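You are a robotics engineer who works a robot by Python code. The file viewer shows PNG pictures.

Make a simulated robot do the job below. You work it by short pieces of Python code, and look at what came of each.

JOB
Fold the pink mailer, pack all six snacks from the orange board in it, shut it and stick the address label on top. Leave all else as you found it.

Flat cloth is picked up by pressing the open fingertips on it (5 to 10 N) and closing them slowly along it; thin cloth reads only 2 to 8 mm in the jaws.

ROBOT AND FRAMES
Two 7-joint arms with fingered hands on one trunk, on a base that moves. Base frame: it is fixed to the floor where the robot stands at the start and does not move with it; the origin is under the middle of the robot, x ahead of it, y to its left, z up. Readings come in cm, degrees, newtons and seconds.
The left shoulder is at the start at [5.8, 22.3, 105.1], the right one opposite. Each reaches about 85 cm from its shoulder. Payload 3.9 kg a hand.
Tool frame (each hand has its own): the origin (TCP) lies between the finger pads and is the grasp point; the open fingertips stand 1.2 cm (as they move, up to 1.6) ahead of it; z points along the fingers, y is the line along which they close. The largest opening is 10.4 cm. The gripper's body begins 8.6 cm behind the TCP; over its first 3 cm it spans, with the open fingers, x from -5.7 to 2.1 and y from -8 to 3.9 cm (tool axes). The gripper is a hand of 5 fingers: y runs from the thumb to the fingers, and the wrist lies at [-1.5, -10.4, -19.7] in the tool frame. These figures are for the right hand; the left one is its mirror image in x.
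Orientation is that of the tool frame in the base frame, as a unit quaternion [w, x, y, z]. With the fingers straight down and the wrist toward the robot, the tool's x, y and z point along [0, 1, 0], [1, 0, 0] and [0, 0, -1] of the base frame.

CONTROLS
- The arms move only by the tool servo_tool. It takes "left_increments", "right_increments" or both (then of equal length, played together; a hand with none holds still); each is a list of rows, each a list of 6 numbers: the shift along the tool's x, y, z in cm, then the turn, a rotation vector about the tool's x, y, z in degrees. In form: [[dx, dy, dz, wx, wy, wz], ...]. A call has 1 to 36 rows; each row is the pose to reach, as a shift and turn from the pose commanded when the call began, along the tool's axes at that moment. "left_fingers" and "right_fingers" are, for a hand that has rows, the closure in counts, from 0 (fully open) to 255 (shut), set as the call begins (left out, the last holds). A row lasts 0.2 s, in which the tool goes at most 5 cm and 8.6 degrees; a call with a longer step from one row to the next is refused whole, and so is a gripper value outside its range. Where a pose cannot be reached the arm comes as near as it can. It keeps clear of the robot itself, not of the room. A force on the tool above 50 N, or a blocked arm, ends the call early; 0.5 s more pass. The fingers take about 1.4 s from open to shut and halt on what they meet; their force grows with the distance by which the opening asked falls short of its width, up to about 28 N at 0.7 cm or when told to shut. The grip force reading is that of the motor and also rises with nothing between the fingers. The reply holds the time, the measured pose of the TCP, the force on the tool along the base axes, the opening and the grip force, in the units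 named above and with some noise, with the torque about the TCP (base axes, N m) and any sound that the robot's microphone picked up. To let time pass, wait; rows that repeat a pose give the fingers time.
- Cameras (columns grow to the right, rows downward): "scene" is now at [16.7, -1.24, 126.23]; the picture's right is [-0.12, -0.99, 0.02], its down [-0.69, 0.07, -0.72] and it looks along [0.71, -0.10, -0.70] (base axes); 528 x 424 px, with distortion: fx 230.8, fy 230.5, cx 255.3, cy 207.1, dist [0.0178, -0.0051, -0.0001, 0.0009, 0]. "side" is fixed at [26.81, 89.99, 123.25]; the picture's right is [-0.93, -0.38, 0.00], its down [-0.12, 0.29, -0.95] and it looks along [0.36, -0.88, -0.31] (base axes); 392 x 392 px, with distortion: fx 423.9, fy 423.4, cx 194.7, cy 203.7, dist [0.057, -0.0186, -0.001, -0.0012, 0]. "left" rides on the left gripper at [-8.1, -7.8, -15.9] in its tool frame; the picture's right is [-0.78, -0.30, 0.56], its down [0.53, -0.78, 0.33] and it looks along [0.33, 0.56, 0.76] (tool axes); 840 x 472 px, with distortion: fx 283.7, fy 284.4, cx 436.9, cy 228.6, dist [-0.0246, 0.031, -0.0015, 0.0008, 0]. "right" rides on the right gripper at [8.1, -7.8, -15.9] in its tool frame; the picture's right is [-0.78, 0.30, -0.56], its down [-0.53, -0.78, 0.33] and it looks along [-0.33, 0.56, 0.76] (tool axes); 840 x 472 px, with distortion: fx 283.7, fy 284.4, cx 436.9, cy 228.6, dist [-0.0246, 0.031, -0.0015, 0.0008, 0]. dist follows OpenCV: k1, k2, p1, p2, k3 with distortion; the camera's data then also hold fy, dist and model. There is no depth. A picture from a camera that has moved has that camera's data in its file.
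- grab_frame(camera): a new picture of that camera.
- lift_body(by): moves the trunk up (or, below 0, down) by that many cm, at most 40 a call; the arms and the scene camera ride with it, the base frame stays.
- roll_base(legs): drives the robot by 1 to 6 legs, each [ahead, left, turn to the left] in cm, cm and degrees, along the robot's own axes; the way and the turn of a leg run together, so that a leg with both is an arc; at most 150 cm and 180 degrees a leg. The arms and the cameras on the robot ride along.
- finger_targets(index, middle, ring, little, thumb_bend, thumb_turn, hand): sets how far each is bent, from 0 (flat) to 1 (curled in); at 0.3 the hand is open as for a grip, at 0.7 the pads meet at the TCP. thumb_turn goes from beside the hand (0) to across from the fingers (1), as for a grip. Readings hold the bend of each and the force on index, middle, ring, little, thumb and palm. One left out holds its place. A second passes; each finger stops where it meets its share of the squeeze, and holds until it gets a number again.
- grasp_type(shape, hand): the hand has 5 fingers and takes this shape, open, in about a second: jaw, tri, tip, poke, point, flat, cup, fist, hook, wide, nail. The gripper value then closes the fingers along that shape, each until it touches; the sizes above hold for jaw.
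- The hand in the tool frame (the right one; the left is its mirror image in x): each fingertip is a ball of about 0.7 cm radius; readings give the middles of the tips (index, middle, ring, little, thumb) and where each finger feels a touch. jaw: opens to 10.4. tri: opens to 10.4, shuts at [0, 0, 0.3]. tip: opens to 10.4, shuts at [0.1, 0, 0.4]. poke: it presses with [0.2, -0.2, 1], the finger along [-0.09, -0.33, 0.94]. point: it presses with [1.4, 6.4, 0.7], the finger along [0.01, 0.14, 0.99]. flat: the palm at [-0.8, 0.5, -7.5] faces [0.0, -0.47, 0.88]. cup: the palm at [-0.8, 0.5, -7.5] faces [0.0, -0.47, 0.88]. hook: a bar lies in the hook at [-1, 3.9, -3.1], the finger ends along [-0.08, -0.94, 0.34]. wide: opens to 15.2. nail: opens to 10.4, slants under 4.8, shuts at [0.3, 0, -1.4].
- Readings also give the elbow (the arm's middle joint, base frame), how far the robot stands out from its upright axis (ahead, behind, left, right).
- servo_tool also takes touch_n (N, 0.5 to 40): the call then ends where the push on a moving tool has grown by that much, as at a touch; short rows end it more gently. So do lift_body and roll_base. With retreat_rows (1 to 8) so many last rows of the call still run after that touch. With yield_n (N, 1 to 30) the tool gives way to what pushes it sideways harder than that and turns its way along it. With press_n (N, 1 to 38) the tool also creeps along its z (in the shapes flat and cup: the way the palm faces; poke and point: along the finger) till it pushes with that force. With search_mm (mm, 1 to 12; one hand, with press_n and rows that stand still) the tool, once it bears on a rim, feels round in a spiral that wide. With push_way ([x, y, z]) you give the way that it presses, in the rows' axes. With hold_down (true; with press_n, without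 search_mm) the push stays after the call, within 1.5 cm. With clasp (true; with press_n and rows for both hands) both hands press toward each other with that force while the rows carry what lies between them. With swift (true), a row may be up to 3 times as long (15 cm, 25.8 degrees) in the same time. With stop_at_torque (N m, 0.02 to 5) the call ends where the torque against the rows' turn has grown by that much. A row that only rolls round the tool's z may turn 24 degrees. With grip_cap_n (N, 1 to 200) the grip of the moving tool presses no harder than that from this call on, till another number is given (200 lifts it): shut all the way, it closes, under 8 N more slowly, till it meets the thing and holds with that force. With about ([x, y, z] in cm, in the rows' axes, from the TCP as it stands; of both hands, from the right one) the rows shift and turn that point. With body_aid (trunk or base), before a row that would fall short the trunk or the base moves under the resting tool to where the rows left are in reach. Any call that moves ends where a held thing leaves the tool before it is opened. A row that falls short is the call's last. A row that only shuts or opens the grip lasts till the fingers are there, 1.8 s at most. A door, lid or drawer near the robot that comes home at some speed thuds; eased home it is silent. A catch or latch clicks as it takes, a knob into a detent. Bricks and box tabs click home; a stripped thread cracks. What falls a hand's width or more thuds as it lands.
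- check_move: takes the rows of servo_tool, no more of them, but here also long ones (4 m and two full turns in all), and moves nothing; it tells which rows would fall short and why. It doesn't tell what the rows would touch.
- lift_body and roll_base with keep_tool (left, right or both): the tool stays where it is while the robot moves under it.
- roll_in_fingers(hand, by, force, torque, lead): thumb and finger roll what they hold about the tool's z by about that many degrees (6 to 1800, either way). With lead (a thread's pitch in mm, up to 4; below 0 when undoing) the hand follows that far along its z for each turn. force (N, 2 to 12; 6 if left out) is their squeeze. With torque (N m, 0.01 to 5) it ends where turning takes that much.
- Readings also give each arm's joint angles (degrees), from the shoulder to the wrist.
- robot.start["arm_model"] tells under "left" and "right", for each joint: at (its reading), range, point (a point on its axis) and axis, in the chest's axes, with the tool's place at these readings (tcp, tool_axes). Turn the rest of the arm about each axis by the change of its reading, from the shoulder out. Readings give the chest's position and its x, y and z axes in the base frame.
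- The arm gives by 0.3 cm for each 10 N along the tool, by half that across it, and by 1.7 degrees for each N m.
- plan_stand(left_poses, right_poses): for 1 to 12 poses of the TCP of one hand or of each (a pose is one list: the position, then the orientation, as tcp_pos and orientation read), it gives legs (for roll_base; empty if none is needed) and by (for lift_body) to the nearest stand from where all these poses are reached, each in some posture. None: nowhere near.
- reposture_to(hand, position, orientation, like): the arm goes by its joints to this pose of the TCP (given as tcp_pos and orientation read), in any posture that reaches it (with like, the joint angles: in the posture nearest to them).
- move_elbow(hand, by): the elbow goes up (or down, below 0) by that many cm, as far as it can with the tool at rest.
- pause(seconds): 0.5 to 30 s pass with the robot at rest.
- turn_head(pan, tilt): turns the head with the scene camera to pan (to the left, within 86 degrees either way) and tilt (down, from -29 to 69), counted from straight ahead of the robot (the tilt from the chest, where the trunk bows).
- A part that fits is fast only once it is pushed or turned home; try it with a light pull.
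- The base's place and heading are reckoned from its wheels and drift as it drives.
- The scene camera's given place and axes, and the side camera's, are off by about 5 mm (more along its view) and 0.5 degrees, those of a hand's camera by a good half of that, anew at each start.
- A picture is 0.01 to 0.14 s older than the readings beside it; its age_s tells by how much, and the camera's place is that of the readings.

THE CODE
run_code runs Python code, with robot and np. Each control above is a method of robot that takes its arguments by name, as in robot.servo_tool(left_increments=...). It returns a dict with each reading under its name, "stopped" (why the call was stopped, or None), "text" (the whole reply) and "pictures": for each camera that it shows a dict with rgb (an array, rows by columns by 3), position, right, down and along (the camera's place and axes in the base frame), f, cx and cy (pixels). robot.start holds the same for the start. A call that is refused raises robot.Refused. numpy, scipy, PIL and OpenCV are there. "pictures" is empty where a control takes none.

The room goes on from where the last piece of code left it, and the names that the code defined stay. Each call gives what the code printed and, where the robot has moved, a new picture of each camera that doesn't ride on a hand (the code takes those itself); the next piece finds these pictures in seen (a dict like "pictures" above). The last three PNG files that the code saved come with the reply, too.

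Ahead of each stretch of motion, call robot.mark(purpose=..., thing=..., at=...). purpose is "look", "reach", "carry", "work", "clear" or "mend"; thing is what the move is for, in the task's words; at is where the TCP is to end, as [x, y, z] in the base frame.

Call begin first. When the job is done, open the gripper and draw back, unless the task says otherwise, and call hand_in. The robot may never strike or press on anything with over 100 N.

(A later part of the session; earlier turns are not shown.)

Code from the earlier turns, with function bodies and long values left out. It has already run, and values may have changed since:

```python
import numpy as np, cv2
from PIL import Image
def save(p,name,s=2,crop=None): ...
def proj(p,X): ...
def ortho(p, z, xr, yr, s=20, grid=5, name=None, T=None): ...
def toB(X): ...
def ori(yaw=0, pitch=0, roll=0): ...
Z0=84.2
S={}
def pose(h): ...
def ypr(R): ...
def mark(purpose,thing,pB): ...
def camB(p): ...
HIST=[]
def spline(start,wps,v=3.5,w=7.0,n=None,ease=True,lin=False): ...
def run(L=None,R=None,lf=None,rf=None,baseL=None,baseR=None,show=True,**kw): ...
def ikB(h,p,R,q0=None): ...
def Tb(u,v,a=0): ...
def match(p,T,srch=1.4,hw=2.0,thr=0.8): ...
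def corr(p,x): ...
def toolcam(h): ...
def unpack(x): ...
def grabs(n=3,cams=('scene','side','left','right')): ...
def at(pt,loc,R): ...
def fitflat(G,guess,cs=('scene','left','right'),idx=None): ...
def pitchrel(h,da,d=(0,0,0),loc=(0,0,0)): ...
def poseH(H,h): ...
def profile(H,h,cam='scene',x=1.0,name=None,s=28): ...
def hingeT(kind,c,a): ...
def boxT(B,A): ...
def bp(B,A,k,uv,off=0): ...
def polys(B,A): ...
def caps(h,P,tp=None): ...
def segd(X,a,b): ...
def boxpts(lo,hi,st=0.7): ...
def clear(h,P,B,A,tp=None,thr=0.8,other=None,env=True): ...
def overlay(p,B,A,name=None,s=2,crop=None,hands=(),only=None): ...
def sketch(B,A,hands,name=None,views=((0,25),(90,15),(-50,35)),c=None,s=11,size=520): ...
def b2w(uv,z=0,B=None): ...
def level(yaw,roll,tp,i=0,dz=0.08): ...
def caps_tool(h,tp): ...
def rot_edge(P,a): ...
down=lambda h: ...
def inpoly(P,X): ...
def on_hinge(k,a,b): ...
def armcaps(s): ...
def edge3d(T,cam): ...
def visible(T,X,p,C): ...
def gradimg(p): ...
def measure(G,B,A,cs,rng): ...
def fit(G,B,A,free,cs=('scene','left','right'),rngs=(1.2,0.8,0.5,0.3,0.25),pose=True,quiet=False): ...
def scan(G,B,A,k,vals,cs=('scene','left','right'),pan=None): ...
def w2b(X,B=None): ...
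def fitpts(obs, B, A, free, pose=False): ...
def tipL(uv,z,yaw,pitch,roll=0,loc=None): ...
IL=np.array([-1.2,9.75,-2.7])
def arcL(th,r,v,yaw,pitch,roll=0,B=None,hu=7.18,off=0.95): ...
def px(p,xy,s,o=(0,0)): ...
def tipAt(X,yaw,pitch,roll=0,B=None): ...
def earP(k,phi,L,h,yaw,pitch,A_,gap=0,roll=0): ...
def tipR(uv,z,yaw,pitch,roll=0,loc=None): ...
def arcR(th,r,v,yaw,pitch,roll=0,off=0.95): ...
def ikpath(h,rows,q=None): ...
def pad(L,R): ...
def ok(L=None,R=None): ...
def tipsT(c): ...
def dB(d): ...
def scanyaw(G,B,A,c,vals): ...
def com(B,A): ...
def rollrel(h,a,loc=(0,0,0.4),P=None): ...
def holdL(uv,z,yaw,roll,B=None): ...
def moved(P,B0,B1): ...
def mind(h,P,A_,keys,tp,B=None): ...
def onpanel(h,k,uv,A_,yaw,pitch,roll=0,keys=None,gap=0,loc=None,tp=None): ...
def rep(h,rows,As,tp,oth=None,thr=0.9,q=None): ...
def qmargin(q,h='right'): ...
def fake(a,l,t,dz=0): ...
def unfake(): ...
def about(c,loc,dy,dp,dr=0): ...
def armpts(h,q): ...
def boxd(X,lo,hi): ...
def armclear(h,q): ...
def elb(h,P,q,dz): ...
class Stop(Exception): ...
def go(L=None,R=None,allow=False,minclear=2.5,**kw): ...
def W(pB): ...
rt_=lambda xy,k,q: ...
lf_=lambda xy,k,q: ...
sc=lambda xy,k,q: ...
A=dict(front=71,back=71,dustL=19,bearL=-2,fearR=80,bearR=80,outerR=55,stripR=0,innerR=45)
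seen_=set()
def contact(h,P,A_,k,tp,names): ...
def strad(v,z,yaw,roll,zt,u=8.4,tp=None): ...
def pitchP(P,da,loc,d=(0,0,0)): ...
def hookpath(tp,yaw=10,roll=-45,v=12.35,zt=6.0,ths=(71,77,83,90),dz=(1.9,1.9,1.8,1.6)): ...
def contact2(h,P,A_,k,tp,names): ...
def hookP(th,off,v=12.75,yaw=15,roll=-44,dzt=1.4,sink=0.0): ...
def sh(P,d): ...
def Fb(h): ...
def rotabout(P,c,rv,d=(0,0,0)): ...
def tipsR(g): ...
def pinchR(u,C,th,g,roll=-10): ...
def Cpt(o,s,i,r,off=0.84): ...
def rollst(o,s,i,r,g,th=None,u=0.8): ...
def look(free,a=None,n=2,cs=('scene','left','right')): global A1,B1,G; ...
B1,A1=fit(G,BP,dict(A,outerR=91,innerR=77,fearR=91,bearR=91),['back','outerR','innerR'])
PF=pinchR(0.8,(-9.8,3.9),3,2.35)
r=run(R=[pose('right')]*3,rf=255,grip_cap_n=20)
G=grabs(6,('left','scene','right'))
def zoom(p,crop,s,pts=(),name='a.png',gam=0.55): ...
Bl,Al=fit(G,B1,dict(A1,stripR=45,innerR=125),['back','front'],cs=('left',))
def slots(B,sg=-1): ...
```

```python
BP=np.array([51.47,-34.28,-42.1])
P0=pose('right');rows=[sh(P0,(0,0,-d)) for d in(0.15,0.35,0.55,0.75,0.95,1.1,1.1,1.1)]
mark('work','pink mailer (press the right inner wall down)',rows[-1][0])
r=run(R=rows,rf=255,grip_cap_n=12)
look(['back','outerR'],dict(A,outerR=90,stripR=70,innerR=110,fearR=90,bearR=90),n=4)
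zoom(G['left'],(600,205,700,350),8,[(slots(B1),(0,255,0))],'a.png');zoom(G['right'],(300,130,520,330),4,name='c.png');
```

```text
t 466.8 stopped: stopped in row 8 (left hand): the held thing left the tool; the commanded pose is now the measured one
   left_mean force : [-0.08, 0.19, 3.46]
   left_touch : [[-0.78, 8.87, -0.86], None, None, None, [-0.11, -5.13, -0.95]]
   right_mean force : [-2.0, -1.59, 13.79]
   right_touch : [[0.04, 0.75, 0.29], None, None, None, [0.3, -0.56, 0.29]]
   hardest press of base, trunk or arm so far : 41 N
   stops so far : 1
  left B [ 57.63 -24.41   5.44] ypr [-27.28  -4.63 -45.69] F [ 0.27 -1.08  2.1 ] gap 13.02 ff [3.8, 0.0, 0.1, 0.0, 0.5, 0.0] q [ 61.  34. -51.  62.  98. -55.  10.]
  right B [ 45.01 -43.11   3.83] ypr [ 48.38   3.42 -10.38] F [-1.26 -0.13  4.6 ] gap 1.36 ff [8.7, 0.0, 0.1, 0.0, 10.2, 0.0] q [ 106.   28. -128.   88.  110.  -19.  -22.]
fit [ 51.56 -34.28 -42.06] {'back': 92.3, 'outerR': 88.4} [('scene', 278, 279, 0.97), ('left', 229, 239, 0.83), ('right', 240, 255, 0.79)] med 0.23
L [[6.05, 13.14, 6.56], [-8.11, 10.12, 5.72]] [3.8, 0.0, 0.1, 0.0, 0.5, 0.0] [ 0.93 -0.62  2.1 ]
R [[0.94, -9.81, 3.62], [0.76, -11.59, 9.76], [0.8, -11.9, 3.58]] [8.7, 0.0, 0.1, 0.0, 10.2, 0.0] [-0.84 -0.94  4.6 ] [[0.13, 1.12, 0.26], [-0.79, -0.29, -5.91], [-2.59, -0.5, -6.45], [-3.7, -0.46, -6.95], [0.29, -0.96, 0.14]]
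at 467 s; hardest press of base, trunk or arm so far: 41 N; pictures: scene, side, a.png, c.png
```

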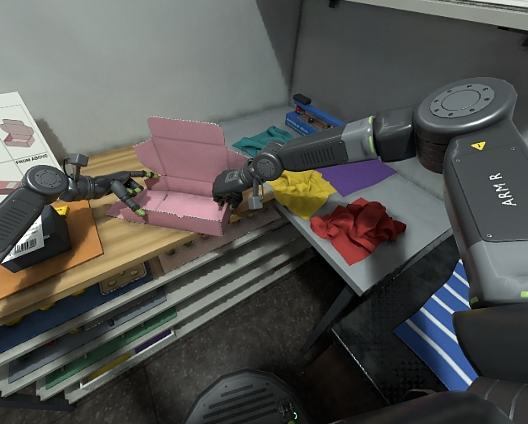

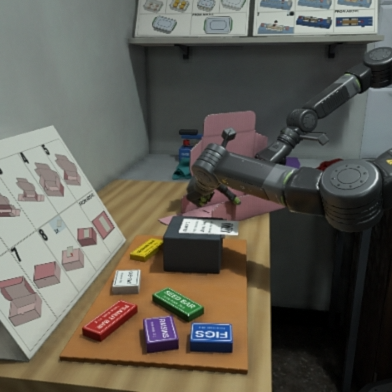

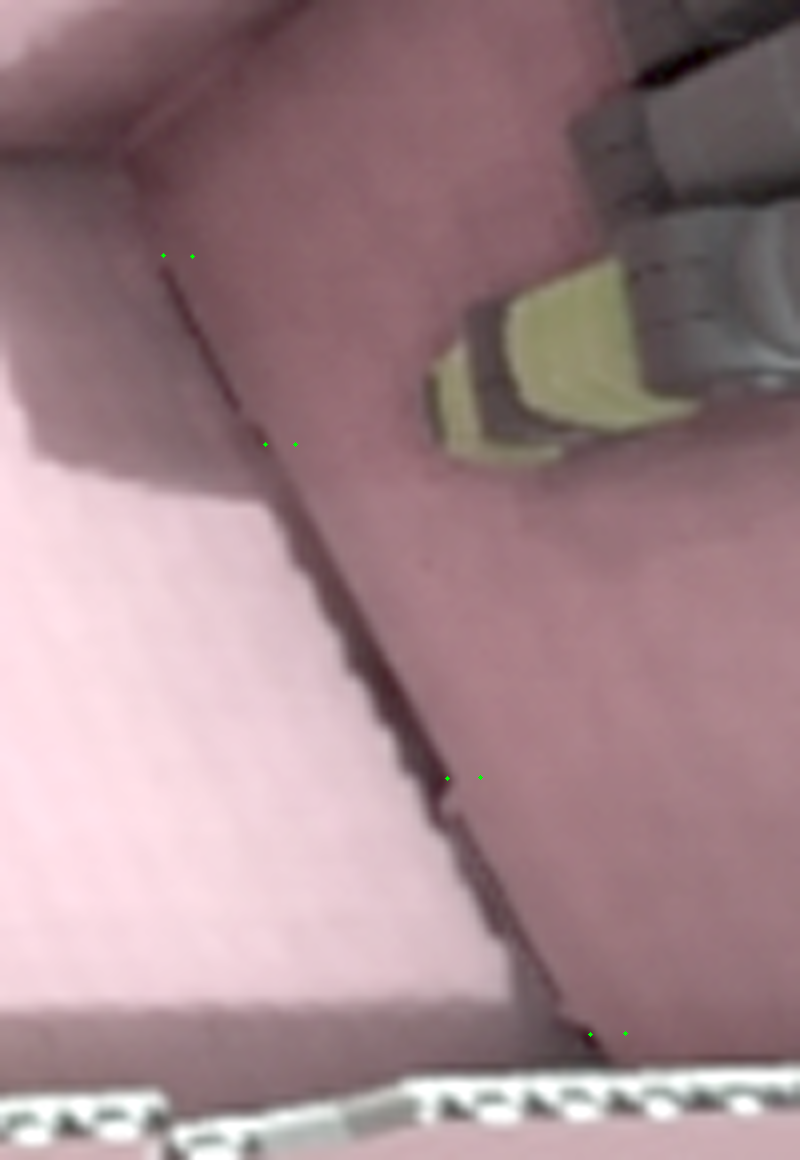

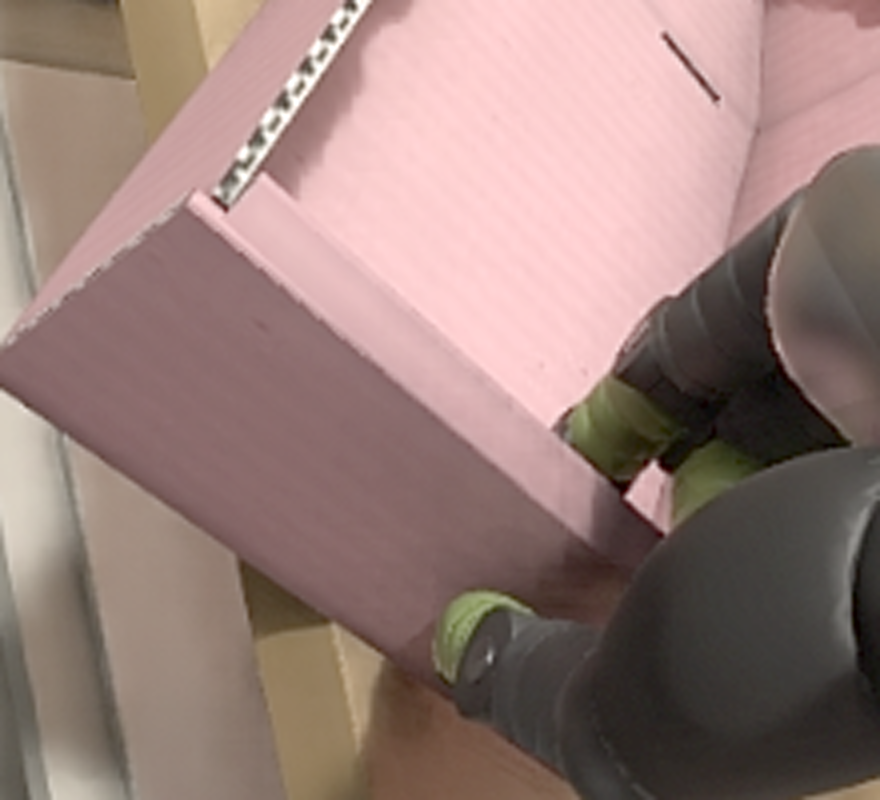

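```python
mark('work','pink mailer (press the right inner wall down)',sh(pose('right'),(0,0,-1.2))[0])
r=run(R=[pose('right')]*8,rf=255,grip_cap_n=11,press_n=30,push_way=down('right'))
look(['back','outerR'],dict(A,outerR=90,stripR=70,innerR=110,fearR=90,bearR=90),n=4)
zoom(G['left'],(600,205,700,350),8,[(slots(B1),(0,255,0))],'a.png');zoom(G['right'],(300,130,520,330),4,name='c.png');
```

```text
t 468.9 stopped: None
   left_mean force : [0.35, 0.32, 1.82]
   left_touch : [[-0.73, 8.89, -0.84], None, None, None, None]
   right_mean force : [-3.09, -2.35, 23.38]
   right_touch : [[0.17, 0.17, 0.08], [-0.77, 0.18, -3.22], None, None, [0.18, -0.78, 0.29]]
   hardest press of base, trunk or arm so far : 41 N
   stops so far : 1
  left B [ 57.36 -24.38   5.48] ypr [-27.28  -4.63 -45.69] F [-0.24 -0.15  1.8 ] gap 12.91 ff [3.7, 0.0, 0.1, 0.1, 0.1, 0.1] q [ 61.  34. -51.  61.  98. -55.  10.]
  right B [ 45.16 -42.92   3.46] ypr [ 48.06   3.96 -10.95] F [-3.73 -2.04 29.5 ] gap 1.3 ff [3.6, 22.2, 0.0, 0.0, 14.3, 0.0] q [ 106.   27. -128.   87.  109.  -18.  -21.]
fit [ 51.56 -34.22 -41.92] {'back': 92.3, 'outerR': 86.3} [('scene', 281, 281, 0.98), ('left', 237, 239, 0.84), ('right', 233, 235, 0.86)] med 0.23
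L [[5.86, 13.04, 6.54], [-8.11, 10.08, 5.66]] [3.7, 0.0, 0.1, 0.1, 0.1, 0.1] [-0.07 -0.27  1.8 ]
R [[0.94, -10.04, 3.2], [0.73, -11.36, 9.65], [0.94, -12.01, 3.02]] [3.6, 22.2, 0.0, 0.0, 14.3, 0.0] [-1.4  -4.02 29.5 ] [[0.16, 0.69, 0.28], [-0.86, -0.19, -6.17], [-2.59, -0.5, -6.45], [-3.7, -0.46, -6.95], [0.19, -1.29, 0.32]]
at 470 s; hardest press of base, trunk or arm so far: 41 N; pictures: scene, side, a.png, c.png
```

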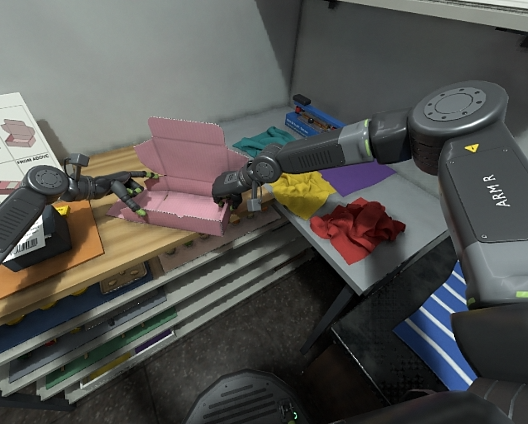

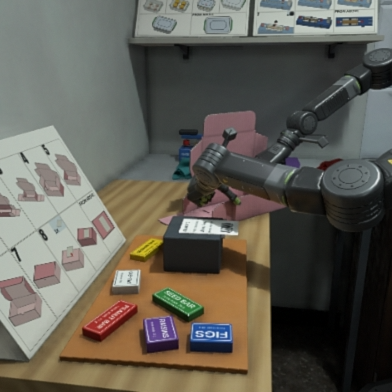

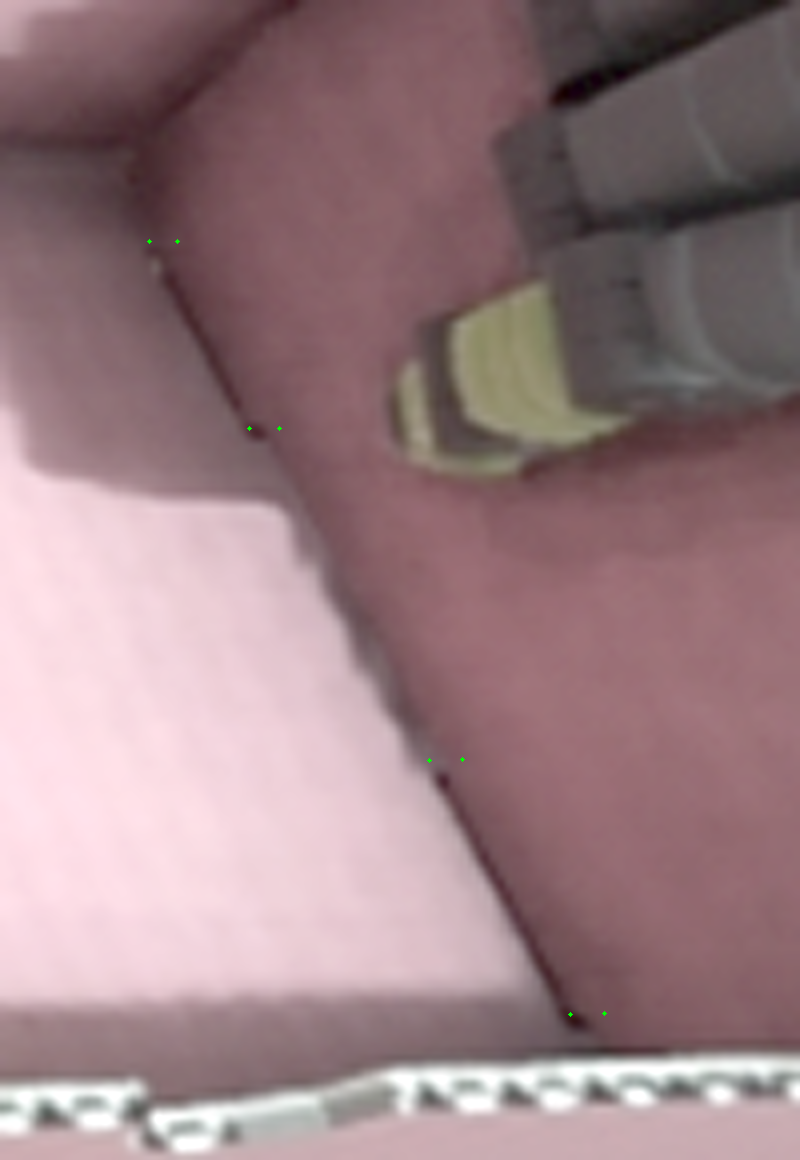

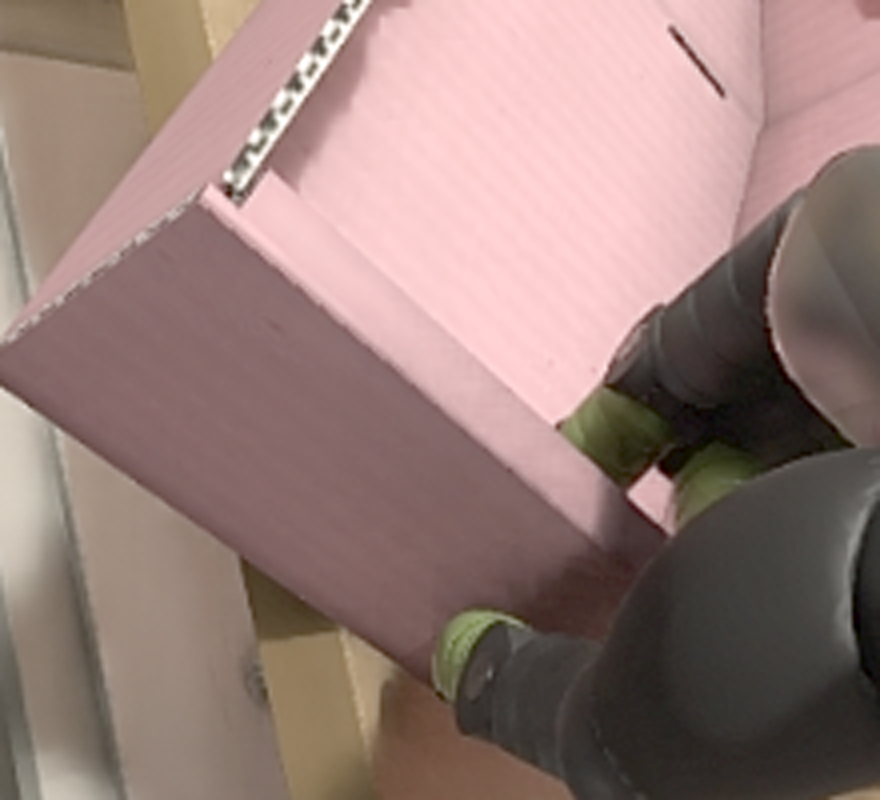

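```python
print(r['text']);print(list(robot.start.keys()))
```

```text
time: 468.9
left_tcp_pos: [61.27, -11.44, 89.68]
left_orientation: [0.207, 0.739, 0.549, -0.33]
left_force: [-0.2, -0.2, 1.8]
left_mean force: [0.35, 0.32, 1.82]
left_moment: [-0.02, -0.15, 0.01]
left_finger_gap: 12.91
left_grip_force: 2.4
left_shape: fingers
left_bend: [0.13, 1.0, 1.0, 1.0, 0.36, 0.97]
left_finger forces: [3.7, 0.0, 0.1, 0.1, 0.1, 0.1]
left_fingertips: [[-0.95, 8.24, -1.22], [0.96, -0.68, -5.69], [2.52, -0.95, -6.19], [3.64, -0.89, -6.68], [0.15, -5.96, 0.07]]
left_touch: [[-0.73, 8.89, -0.84], -, -, -, -]
left_joint angles: [61.0, 33.8, -51.0, 61.2, 97.8, -54.8, 9.7]
left_elbow: [28.64, 16.04, 102.38]
right_tcp_pos: [53.35, -32.17, 87.66]
right_orientation: [0.101, 0.25, 0.963, 0.009]
right_force: [-3.2, -2.8, 29.5]
right_mean force: [-3.09, -2.35, 23.38]
right_moment: [-0.31, 0.18, 0.0]
right_finger_gap: 1.3
right_grip_force: 10.4
right_shape: tip
right_bend: [0.71, 1.0, 1.0, 1.0, 0.66, 1.0]
right_finger forces: [3.6, 22.2, 0.0, 0.0, 14.3, 0.0]
right_fingertips: [[0.16, 0.69, 0.28], [-0.86, -0.19, -6.17], [-2.59, -0.5, -6.45], [-3.7, -0.46, -6.95], [0.19, -1.29, 0.32]]
right_touch: [[0.17, 0.17, 0.08], [-0.77, 0.18, -3.22], -, -, [0.18, -0.78, 0.29]]
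right_joint angles: [105.6, 27.2, -127.7, 87.0, 108.6, -17.6, -21.0]
right_elbow: [26.32, -59.18, 121.33]
right joints allow a turn about the tool's z of: [0.0, -110.0]
trunk travel left (down, up): [-27.6, 11.5]
robot x, y, heading: [-1.95, -20.72, -5.3]
stands out: [71.5, 38.2, 46.9, 43.8]
chest position: [-3.82, -20.4, 116.16]
chest axes: [[0.9947, -0.0911, -0.0476], [0.0912, 0.9958, -0.0004], [0.0474, -0.0039, 0.9989]]
head pan, tilt: [-14.0, 43.9]
hardest press of base, trunk or arm so far: 41 N
stops so far: 1
['stopped', 'text', 'time', 'left_tcp_pos', 'left_orientation', 'left_force', 'left_moment', 'left_finger_gap', 'left_grip_force', 'left_shape', 'left_bend', 'left_finger forces', 'left_fingertips', 'left_joint angles', 'left_elbow', 'right_tcp_pos', 'right_orientation', 'right_force', 'right_moment', 'right_finger_gap', 'right_grip_force', 'right_shape', 'right_bend', 'right_finger forces', 'right_fingertips', 'right_joint angles', 'right_elbow', 'trunk travel left (down, up)', 'robot x, y, heading', 'stands out', 'chest position', 'chest axes', 'head pan, tilt', 'pictures', 'arm_model']
at 470 s; hardest press of base, trunk or arm so far: 41 N; pictures: none, as the robot has not moved
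```

```python
print([k for k in S if k not in robot.start])
r=run(R=[pose('right')]*6,rf=255,grip_cap_n=24,press_n=32,push_way=down('right'))
look(['back','outerR'],dict(A,outerR=90,stripR=85,innerR=95,fearR=90,bearR=90),n=4)
zoom(G['left'],(600,205,700,350),8,[(slots(B1),(0,255,0))],'a.png');zoom(G['right'],(300,130,520,330),4,name='c.png');
```

```text
["right joints allow a turn about the tool's z of", 'right_touch', 'stopped in row 7 (right hand)', 'right_still pressing with', 'stopped in row 8 (right hand)', "left joints allow a turn about the tool's z of", 'stopped in row 9 (right hand)', 'left_mean force', 'right_mean force', 'left_touch', 'stopped in row 5 (left hand)', 'left_still pressing with', 'stopped in row 6 (right hand)', 'stopped in row 4 (right hand)', 'left hand out of reach, approached as far as the arm can', 'stopped in row 4 (left hand)', 'stopped in row 5 (right hand)', 'the right forearm leant on something, up to 41 N', 'hardest press of base, trunk or arm so far', 'stops so far', 'stopped in row 12 (right hand)', 'stopped in row 3 (right hand)', 'stopped in row 8 (left hand)']
t 471.1 stopped: None
   left_mean force : [0.56, -0.33, 1.45]
   left_touch : [[-0.68, 8.93, -0.94], None, None, None, None]
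   right_mean force : [-3.92, -1.28, 30.83]
   right_touch : [[0.23, 0.26, 0.18], [-0.79, 0.18, -3.33], None, None, [0.13, -0.81, 0.37]]
   hardest press of base, trunk or arm so far : 41 N
   stops so far : 1
  left B [ 57.33 -24.36   5.52] ypr [-27.28  -4.63 -45.69] F [ 0.98 -0.22  0.3 ] gap 12.9 ff [3.5, 0.0, 0.1, 0.0, 0.1, 0.0] q [ 61.  34. -51.  61.  98. -55.  10.]
  right B [ 45.09 -42.93   3.28] ypr [ 48.07   3.88 -11.09] F [-5.42 -0.44 33.3 ] gap 1.16 ff [14.6, 27.7, 0.1, 0.0, 27.4, 0.0] q [ 105.   27. -128.   87.  108.  -17.  -21.]
fit [ 51.48 -34.31 -42.  ] {'back': 92.5, 'outerR': 89.6} [('scene', 276, 279, 0.98), ('left', 217, 218, 0.85), ('right', 232, 252, 0.81)] med 0.21
L [[5.8, 13.16, 6.58], [-8.16, 10.19, 5.7]] [3.5, 0.0, 0.1, 0.0, 0.1, 0.0] [0.87 0.49 0.3 ]
R [[0.85, -10.12, 3.19], [0.69, -11.28, 9.47], [1.04, -11.87, 2.87]] [14.6, 27.7, 0.1, 0.0, 27.4, 0.0] [-3.73 -3.96 33.3 ] [[0.19, 0.55, 0.09], [-0.86, -0.19, -6.17], [-2.59, -0.5, -6.45], [-3.72, -0.6, -7.0], [0.06, -1.22, 0.32]]
at 471 s; hardest press of base, trunk or arm so far: 41 N; pictures: scene, side, a.png, c.png
```

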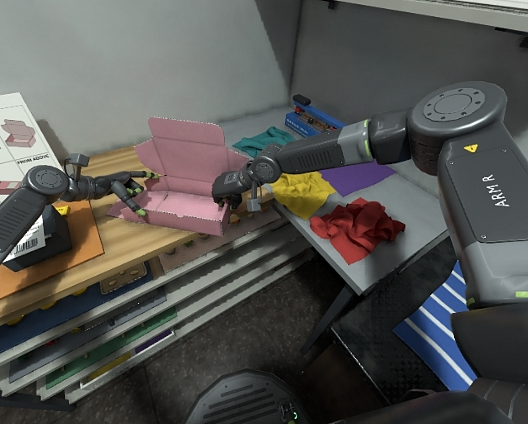

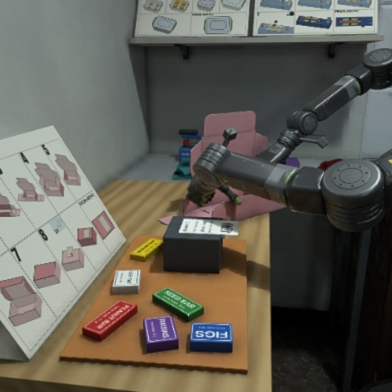

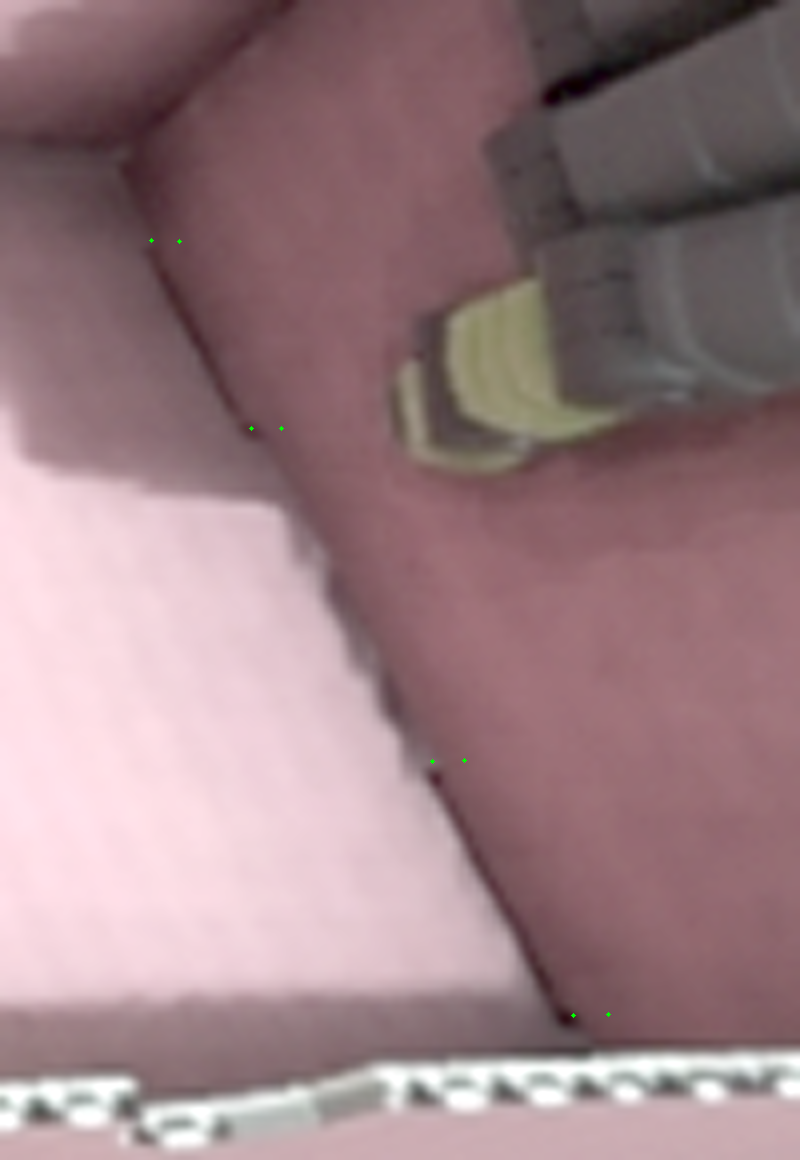

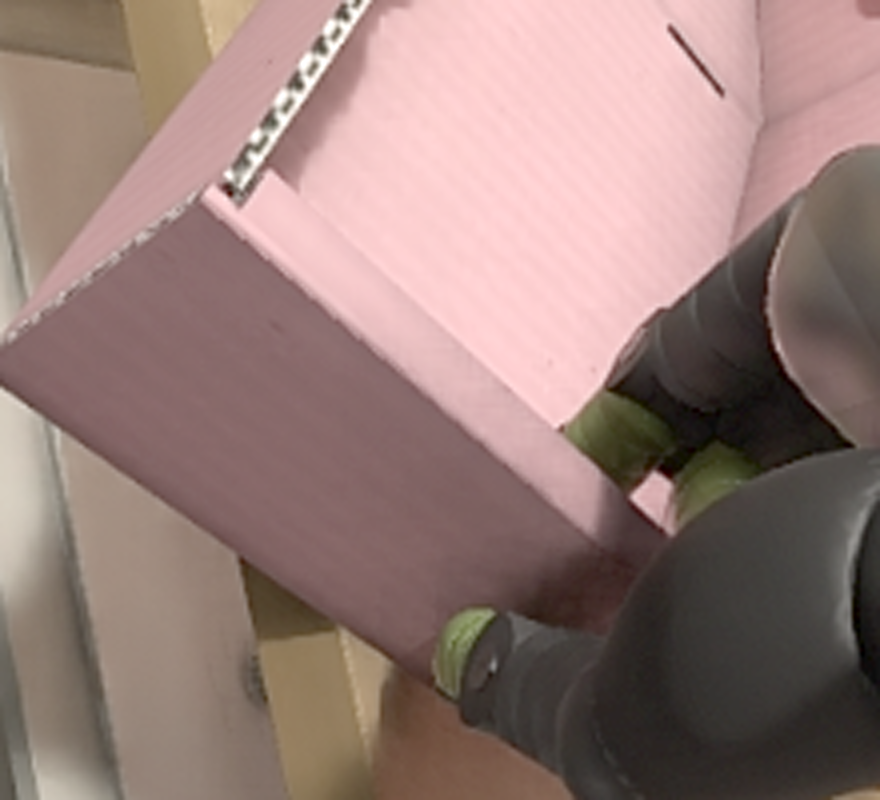

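```python
G=grabs(8,('left','right','scene'))
Br,Ar=fit(G,B1,dict(A1,stripR=85,innerR=95),['outerR','front'],cs=('right',))
pts=[]
for ph,col in((40,(255,0,0)),(60,(255,255,0)),(75,(0,255,0)),(90,(0,0,255))):
    a=dict(Ar,stripR=ph,innerR=180-ph);pts.append((np.array([bp(Br,a,'stripR',(-6.86,-18.52),-0.12),bp(Br,a,'stripR',(-6.86,-17.83),-0.12)]),col))
zoom(G['right'],(335,150,395,205),16,pts,name='a.png',gam=1.0);zoom(G['left'],(640,285,695,345),16,name='b.png',gam=0.7);zoom(G['left'],(730,305,800,355),14,name='c.png',gam=0.7);
```

```text
fit [ 51.38 -34.29 -42.25] {'outerR': 89.2, 'front': 94.1} [('right', 244, 254, 0.84)] med 0.25
at 471 s; hardest press of base, trunk or arm so far: 41 N; pictures: a.png, b.png, c.png
```

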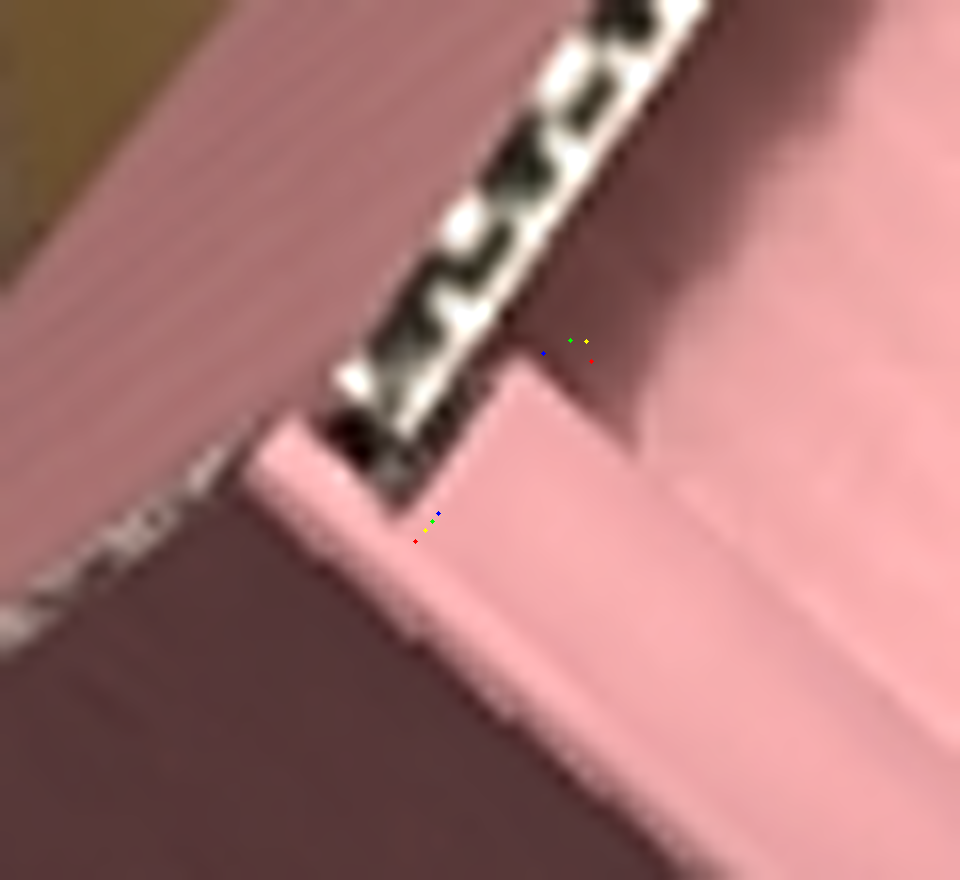

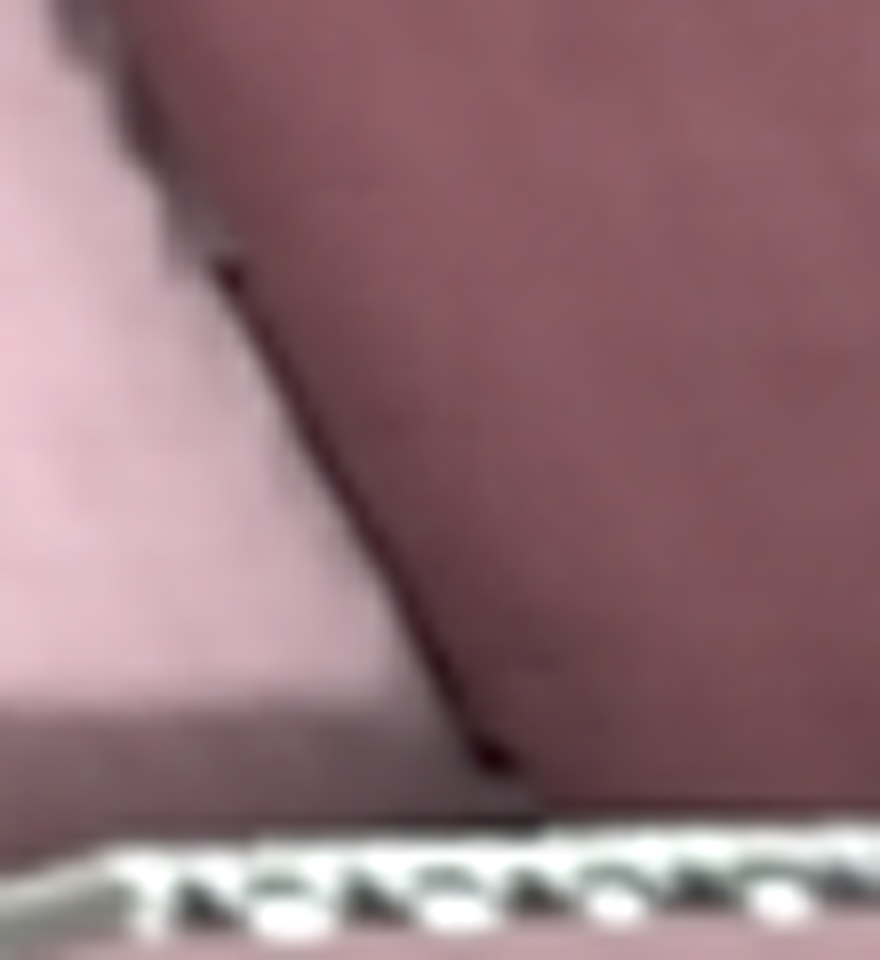

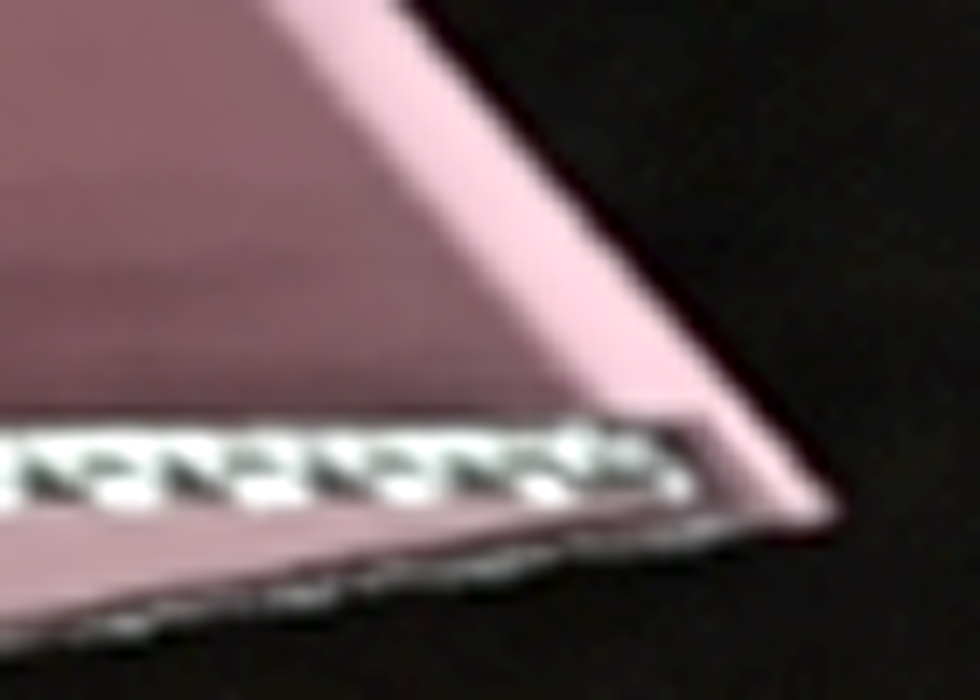

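```python
def grab(c,n=1):
    ims=[]
    for i in range(n):
        r=robot.grab_frame(camera=c);p=r['pictures'][c];ims.append(p['rgb'].astype(np.float32))
        if r['text'].strip()!='taken': print('GRAB:',r['text'])
    p=dict(p);p['rgb']=np.clip(np.mean(ims,0)+.5,0,255).astype(np.uint8)
    return camB(p)
print(robot.start['stands out'],S['stands out'],S['robot x, y, heading'],toB([*S['robot x, y, heading'][:2],0]))
for h in('left','right'): print(h,armpts(h,S[h+'_joint angles'])[[1,3,5]],robot.start['arm_model'][h]['range'])
p=HIST[-12]['scene'] if 'scene' in HIST[-12] else G['scene']
ortho(seen_ if False else HIST[71]['scene'],-Z0+1,(-20,70),(-100,20),s=7,grid=10,name='a.png')
ortho(HIST[70]['right'],-Z0+20,(-50,70),(-100,30),s=6,grid=10,name='b.png');
save(G['scene'],'c.png',2)
```

```text
[53.2, 42.4, 49.1, 57.7] [71.4, 38.2, 46.9, 43.8] [-1.95, -20.72, -5.3] [ -6.37 -19.81   0.  ]
left [[ 2.26  1.09 31.8 ]
 [30.81  9.73 18.12]
 [56.55 -6.26 18.92]] [[-66.0, 170.0], [-23.0, 147.0], [-147.0, 147.0], [2.0, 144.0], [-164.0, 164.0], [-115.0, 115.0], [-172.0, 172.0]]
right [[-11.29 -41.41  31.84]
 [ 12.63 -63.22  37.29]
 [ 35.53 -50.1   22.41]] [[-66.0, 170.0], [-23.0, 147.0], [-147.0, 147.0], [2.0, 144.0], [-164.0, 164.0], [-115.0, 115.0], [-172.0, 172.0]]
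at 471 s; hardest press of base, trunk or arm so far: 41 N; pictures: a.png, b.png, c.png
```

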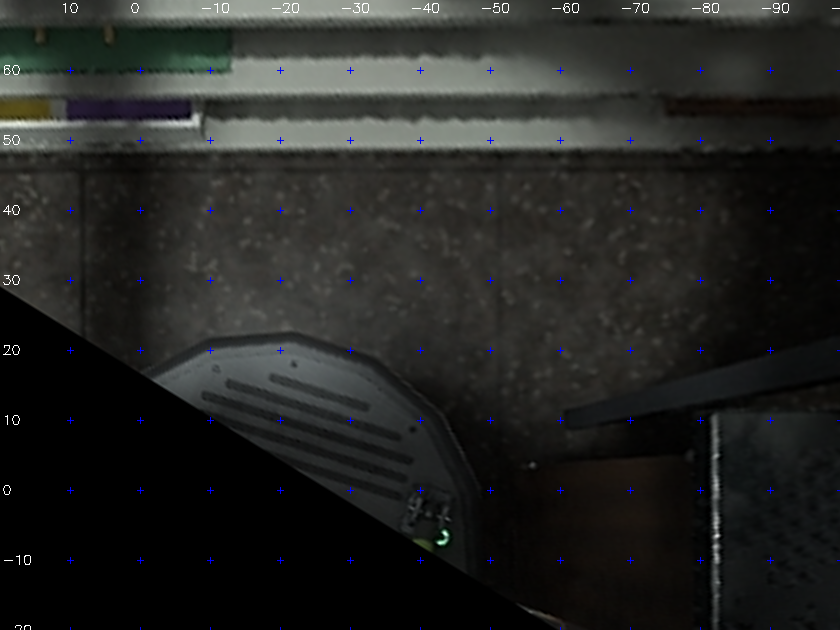

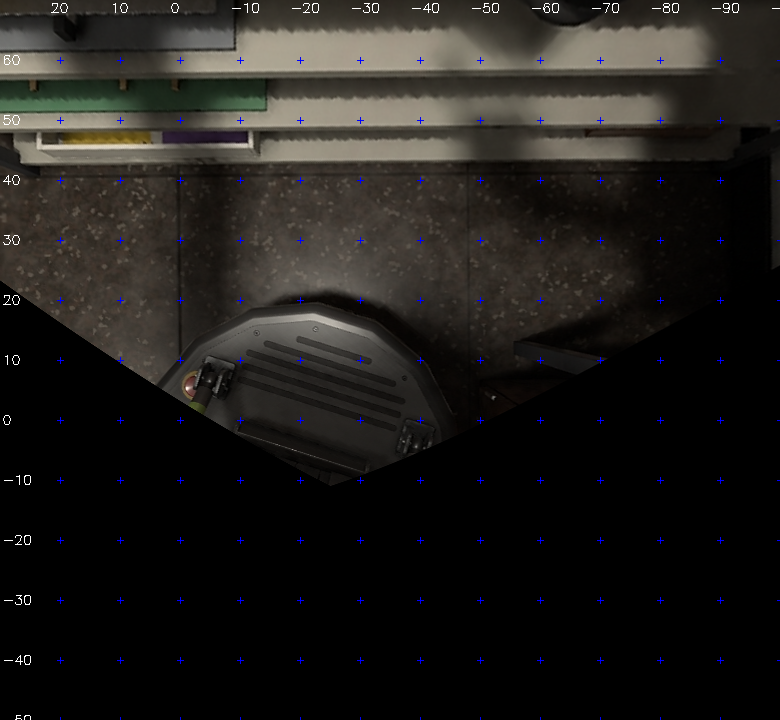

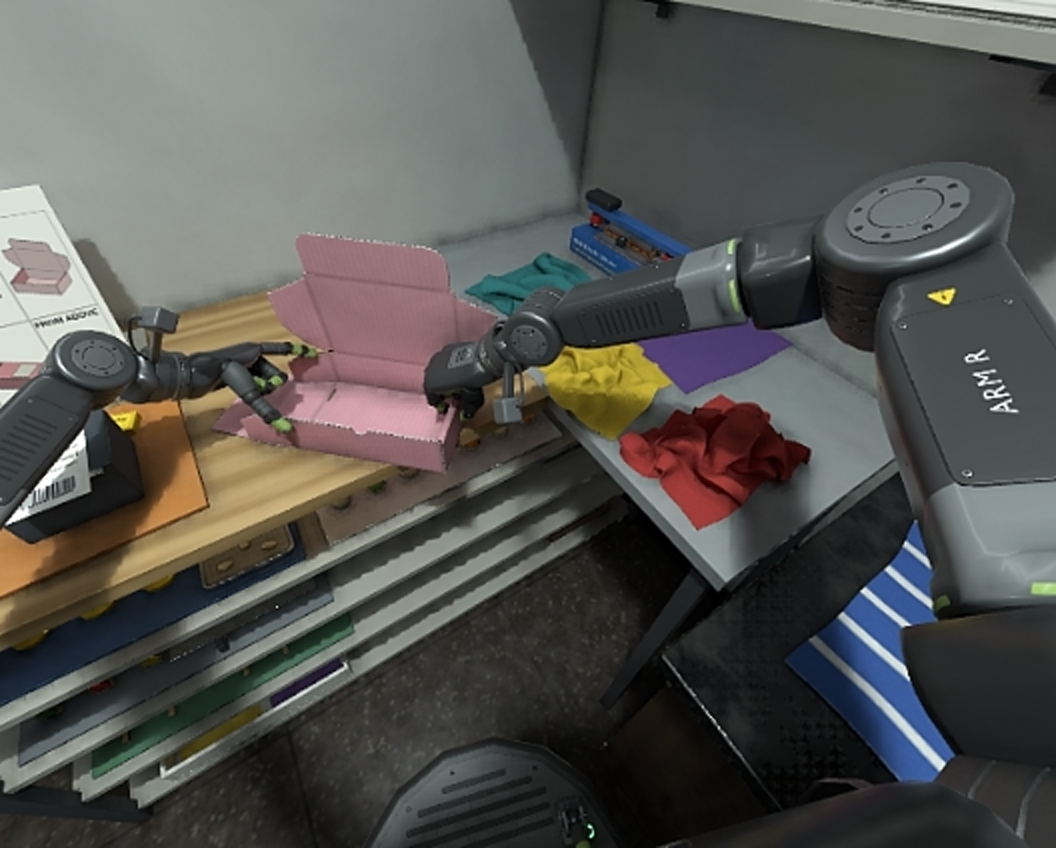

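```python
BP=np.array([51.47,-34.3,-42.05]);A.update(outerR=90,stripR=90,innerR=90,fearR=90,bearR=90,front=92,back=92,lid=0,bearL=27)
B2=np.array([51.5,-36.5,15.])
def tipsL(g): return tipsR(g)*np.array([-1,1,1])
def plungeP(u,v,z,yaw=0,roll=-22,pitch=0,B=None):
    B=BP if B is None else B;return at(b2w((u,v),z,B),(0,0,0.3),ori(yaw+B[2],pitch,roll))
WAIT=plungeP(-2.8,20.5,12.5,10,B=B2)
P0=pose('left');TL=np.array(S['left_fingertips'])
wpsL=[sh(P0,(0.1,1.5,1.3)),sh(P0,(-0.6,4.0,4.0)),WAIT]
rowsL=spline(P0,wpsL,v=2.6,w=7);print(len(rowsL))
rep('left',rowsL,[A]*len(rowsL),TL,caps('right',pose('right')))
print([armclear('left',x[0]) for x in ikpath('left',rowsL)],WAIT[0],ypr(WAIT[1]))
CP=list(S['chest position']);CA=[list(x) for x in S['chest axes']]
PR2=moved(pose('right'),BP,B2)
fake(9.35,1.0,20.75)
for h,P in(('left',WAIT),('right',pose('right')),('right',PR2)):
    q,ep,er,pts=ikB(h,*P);print(h,np.round(q),round(ep,1),pts[[1,3,5]].round(0).tolist(),armclear(h,q))
unfake()
```

```text
13
[ 5.91 14.12  7.38] [ 62.  33. -50.  59.  99. -56.   8.] 0.0 {'front:thumb2': 0.01, 'fearL:thumb2': 0.01, 'bearL:index2': 0.48, 'dustL:index2': 0.68}
[ 5.67 15.87  9.14] [ 64.  34. -50.  57. 100. -59.   7.] 0.0 {}
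[ 5.06 17.43 10.7 ] [ 65.  36. -49.  58.  99. -60.   9.] 0.0 {}
[ 4.17 18.61 11.27] [ 65.  40. -52.  67.  93. -56.  22.] 0.0 {}
[ 2.98 19.48 11.8 ] [ 66.  44. -55.  76.  84. -53.  36.] 0.0 {}
[ 1.46 19.99 12.29] [ 67.  48. -58.  85.  75. -53.  51.] 0.0 {}
[-0.39 20.11 12.74] [ 68.  50. -61.  93.  65. -56.  66.] 0.0 {}
[-2.59 19.82 13.15] [ 68.  52. -62. 101.  56. -62.  79.] 0.0 {}
[-5.13 19.07 13.51] [ 69.  52. -63. 108.  49. -71.  90.] 0.0 {}
[-7.7  18.01 13.8 ] [ 69.  52. -64. 115.  44. -80. 100.] 0.0 {}
[-10.17  16.76  14.02] [ 70.  50. -66. 120.  41. -89. 107.] 0.0 {}
[-12.56  15.38  14.19] [ 71.  48. -67. 125.  39. -97. 114.] 0.0 {}
[-13.73  14.65  14.27] [  72.   47.  -69.  127.   39. -102.  117.] 0.0 {}
[(5.2, 'disp'), (6.7, 'disp'), (8.1, 'disp'), (9.4, 'disp'), (10.9, 'disp'), (12.4, 'disp'), (13.9, 'disp'), (15.6, 'disp'), (17.4, 'disp'), (19.1, 'disp'), (19.2, 'disp'), (18.4, 'disp'), (18.0, 'disp')] [ 43.44 -17.32  12.78] [ 25.  -0. -22.]
left [  68.   22.  -70.  128.   33. -110.  113.] 0.0 [[4.0, 3.0, 32.0], [32.0, 14.0, 20.0], [30.0, -14.0, 31.0]] (14.3, 'disp')
right [ 118.   71. -140.  126.   49.  -28.   28.] 0.0 [[6.0, -42.0, 32.0], [19.0, -72.0, 36.0], [36.0, -50.0, 22.0]] (7.3, 'shelf')
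right [  86.   55.  -98.   71.  134.  -69. -103.] 0.0 [[6.0, -42.0, 32.0], [28.0, -66.0, 29.0], [56.0, -58.0, 22.0]] (14.7, 'grey')
at 471 s; hardest press of base, trunk or arm so far: 41 N; pictures: none, as the robot has not moved
```

```python
def pinchL(u,C,th,g,roll=10,B=None):
    B=BP if B is None else B;return at(b2w((u,-C[0]),C[1],B),tipsL(g)[0],ori(-90+B[2],th,roll))
def stickL(uv,z,yaw,pitch,roll=0,B=None):
    B=BP if B is None else B;return at(b2w(uv,z,B),IL,ori(yaw+B[2],pitch,roll))
KP={'wait':plungeP(-2.8,20.5,11.5,6,pitch=8,B=B2),'pl0':plungeP(-2.6,17.5,4.3,10,pitch=8,B=B2),'pl1':plungeP(0,7.2,4.3,0,pitch=8,B=B2),
 'st0':stickL((-5,22.5),-1,-70,5,B=B2),'st1':stickL((-3,18),10,-80,0,B=B2),'st2':stickL((-1,7),8.3,-85,-25,B=B2),
 'r0':pinchL(0.8,(-16.5,10.1),26,5.7,B=B2),'r1':pinchL(0.8,(-7.4,6.3),33,5.7,B=B2),'r2':pinchL(0.8,(-9.9,3.2),3,2.3,B=B2)}
for leg in((9.35,1.0,20.75),(5.8,0.6,18.75)):
    fake(*leg);q=S['left_joint angles'];print(leg)
    for k,P in KP.items():
        q,ep,er,pts=ikB('left',*P,q0=q);print(' ',k,np.round(q),round(ep,1),round(qmargin(q,'left')),pts[[3,5]].round(0).tolist(),armclear('left',q))
    q,ep,er,pts=ikB('right',*PR2);print('  R',np.round(q),round(ep,1),pts[[1,3,5]].round(0).tolist(),armclear('right',q))
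    unfake()
```

```text
(9.35, 1.0, 20.75)
  wait [  62.   20.  -71.  130.   19. -112.  107.] 0.0 3 [[31.0, 14.0, 17.0], [28.0, -14.0, 28.0]] (13.8, 'disp')
  pl0 [  57.   16.  -80.  121.    8. -107.  113.] 0.0 8 [[30.0, 11.0, 13.0], [29.0, -18.0, 21.0]] (12.3, 'bench')
  pl1 [ 62.   5. -80. 102.  12. -92. 105.] 0.0 23 [[32.0, 5.0, 15.0], [35.0, -25.0, 21.0]] (11.7, 'disp')
  st0 [  76.   56. -109.  126.   37.  -32.   35.] 0.0 18 [[21.0, 30.0, 25.0], [31.0, 3.0, 14.0]] (14.0, 'bench')
  st1 [ 104.   46. -113.  121.   84.  -37.    9.] 0.0 23 [[26.0, 26.0, 36.0], [38.0, -0.0, 27.0]] (16.6, 'disp')
  st2 [ 107.   10. -109.   87.  106.  -63.   -1.] 0.0 33 [[35.0, 8.0, 39.0], [47.0, -19.0, 32.0]] (22.2, 'disp')
  r0 [  88.   44. -102.  110.  102.  -15.  -34.] 0.0 34 [[27.0, 25.0, 29.0], [42.0, -0.0, 22.0]] (10.5, 'disp')
  r1 [ 74.  30. -94.  97. 101. -10. -40.] 0.0 47 [[31.0, 19.0, 22.0], [44.0, -8.0, 16.0]] (5.2, 'disp')
  r2 [  96.   17. -111.   95.   77.  -30.    6.] 0.0 36 [[35.0, 12.0, 33.0], [45.0, -15.0, 23.0]] (13.6, 'disp')
  R [  86.   55.  -98.   71.  134.  -69. -103.] 0.0 [[6.0, -42.0, 32.0], [28.0, -66.0, 29.0], [56.0, -58.0, 22.0]] (14.7, 'grey')
(5.8, 0.6, 18.75)
  wait [  64.   23.  -70.  126.   20. -107.  106.] 0.0 8 [[28.0, 14.0, 18.0], [28.0, -14.0, 28.0]] (16.2, 'bench')
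  pl0 [  58.   18.  -78.  116.   10. -103.  112.] 0.0 12 [[27.0, 11.0, 14.0], [29.0, -18.0, 21.0]] (14.5, 'bench')
  pl1 [ 63.   6. -78.  96.  14. -88. 104.] 0.0 27 [[30.0, 5.0, 16.0], [35.0, -25.0, 21.0]] (14.1, 'bench')
  st0 [  77.   56. -108.  121.   44.  -30.   29.] 0.0 23 [[19.0, 29.0, 26.0], [31.0, 3.0, 14.0]] (14.0, 'bench')
  st1 [ 102.   47. -110.  115.   89.  -38.    2.] 0.0 29 [[24.0, 25.0, 35.0], [38.0, -0.0, 27.0]] (16.6, 'disp')
  st2 [ 105.   11. -108.   79.  106.  -66.   -6.] 0.0 34 [[33.0, 7.0, 38.0], [47.0, -19.0, 32.0]] (22.1, 'disp')
  r0 [ 83.  44. -94. 103. 108. -21. -42.] 0.0 41 [[25.0, 24.0, 27.0], [42.0, -0.0, 22.0]] (10.5, 'disp')
  r1 [ 70.  29. -86.  90. 110. -16. -53.] 0.0 52 [[28.0, 17.0, 21.0], [44.0, -8.0, 16.0]] (5.2, 'disp')
  r2 [ 101.   15. -118.   89.   91.  -24.   -4.] 0.0 29 [[33.0, 10.0, 35.0], [45.0, -15.0, 23.0]] (14.0, 'disp')
  R [  85.   44.  -95.   55.  135.  -75. -107.] 0.0 [[2.0, -42.0, 32.0], [27.0, -63.0, 28.0], [56.0, -58.0, 22.0]] (14.7, 'grey')
at 471 s; hardest press of base, trunk or arm so far: 41 N; pictures: none, as the robot has not moved
```

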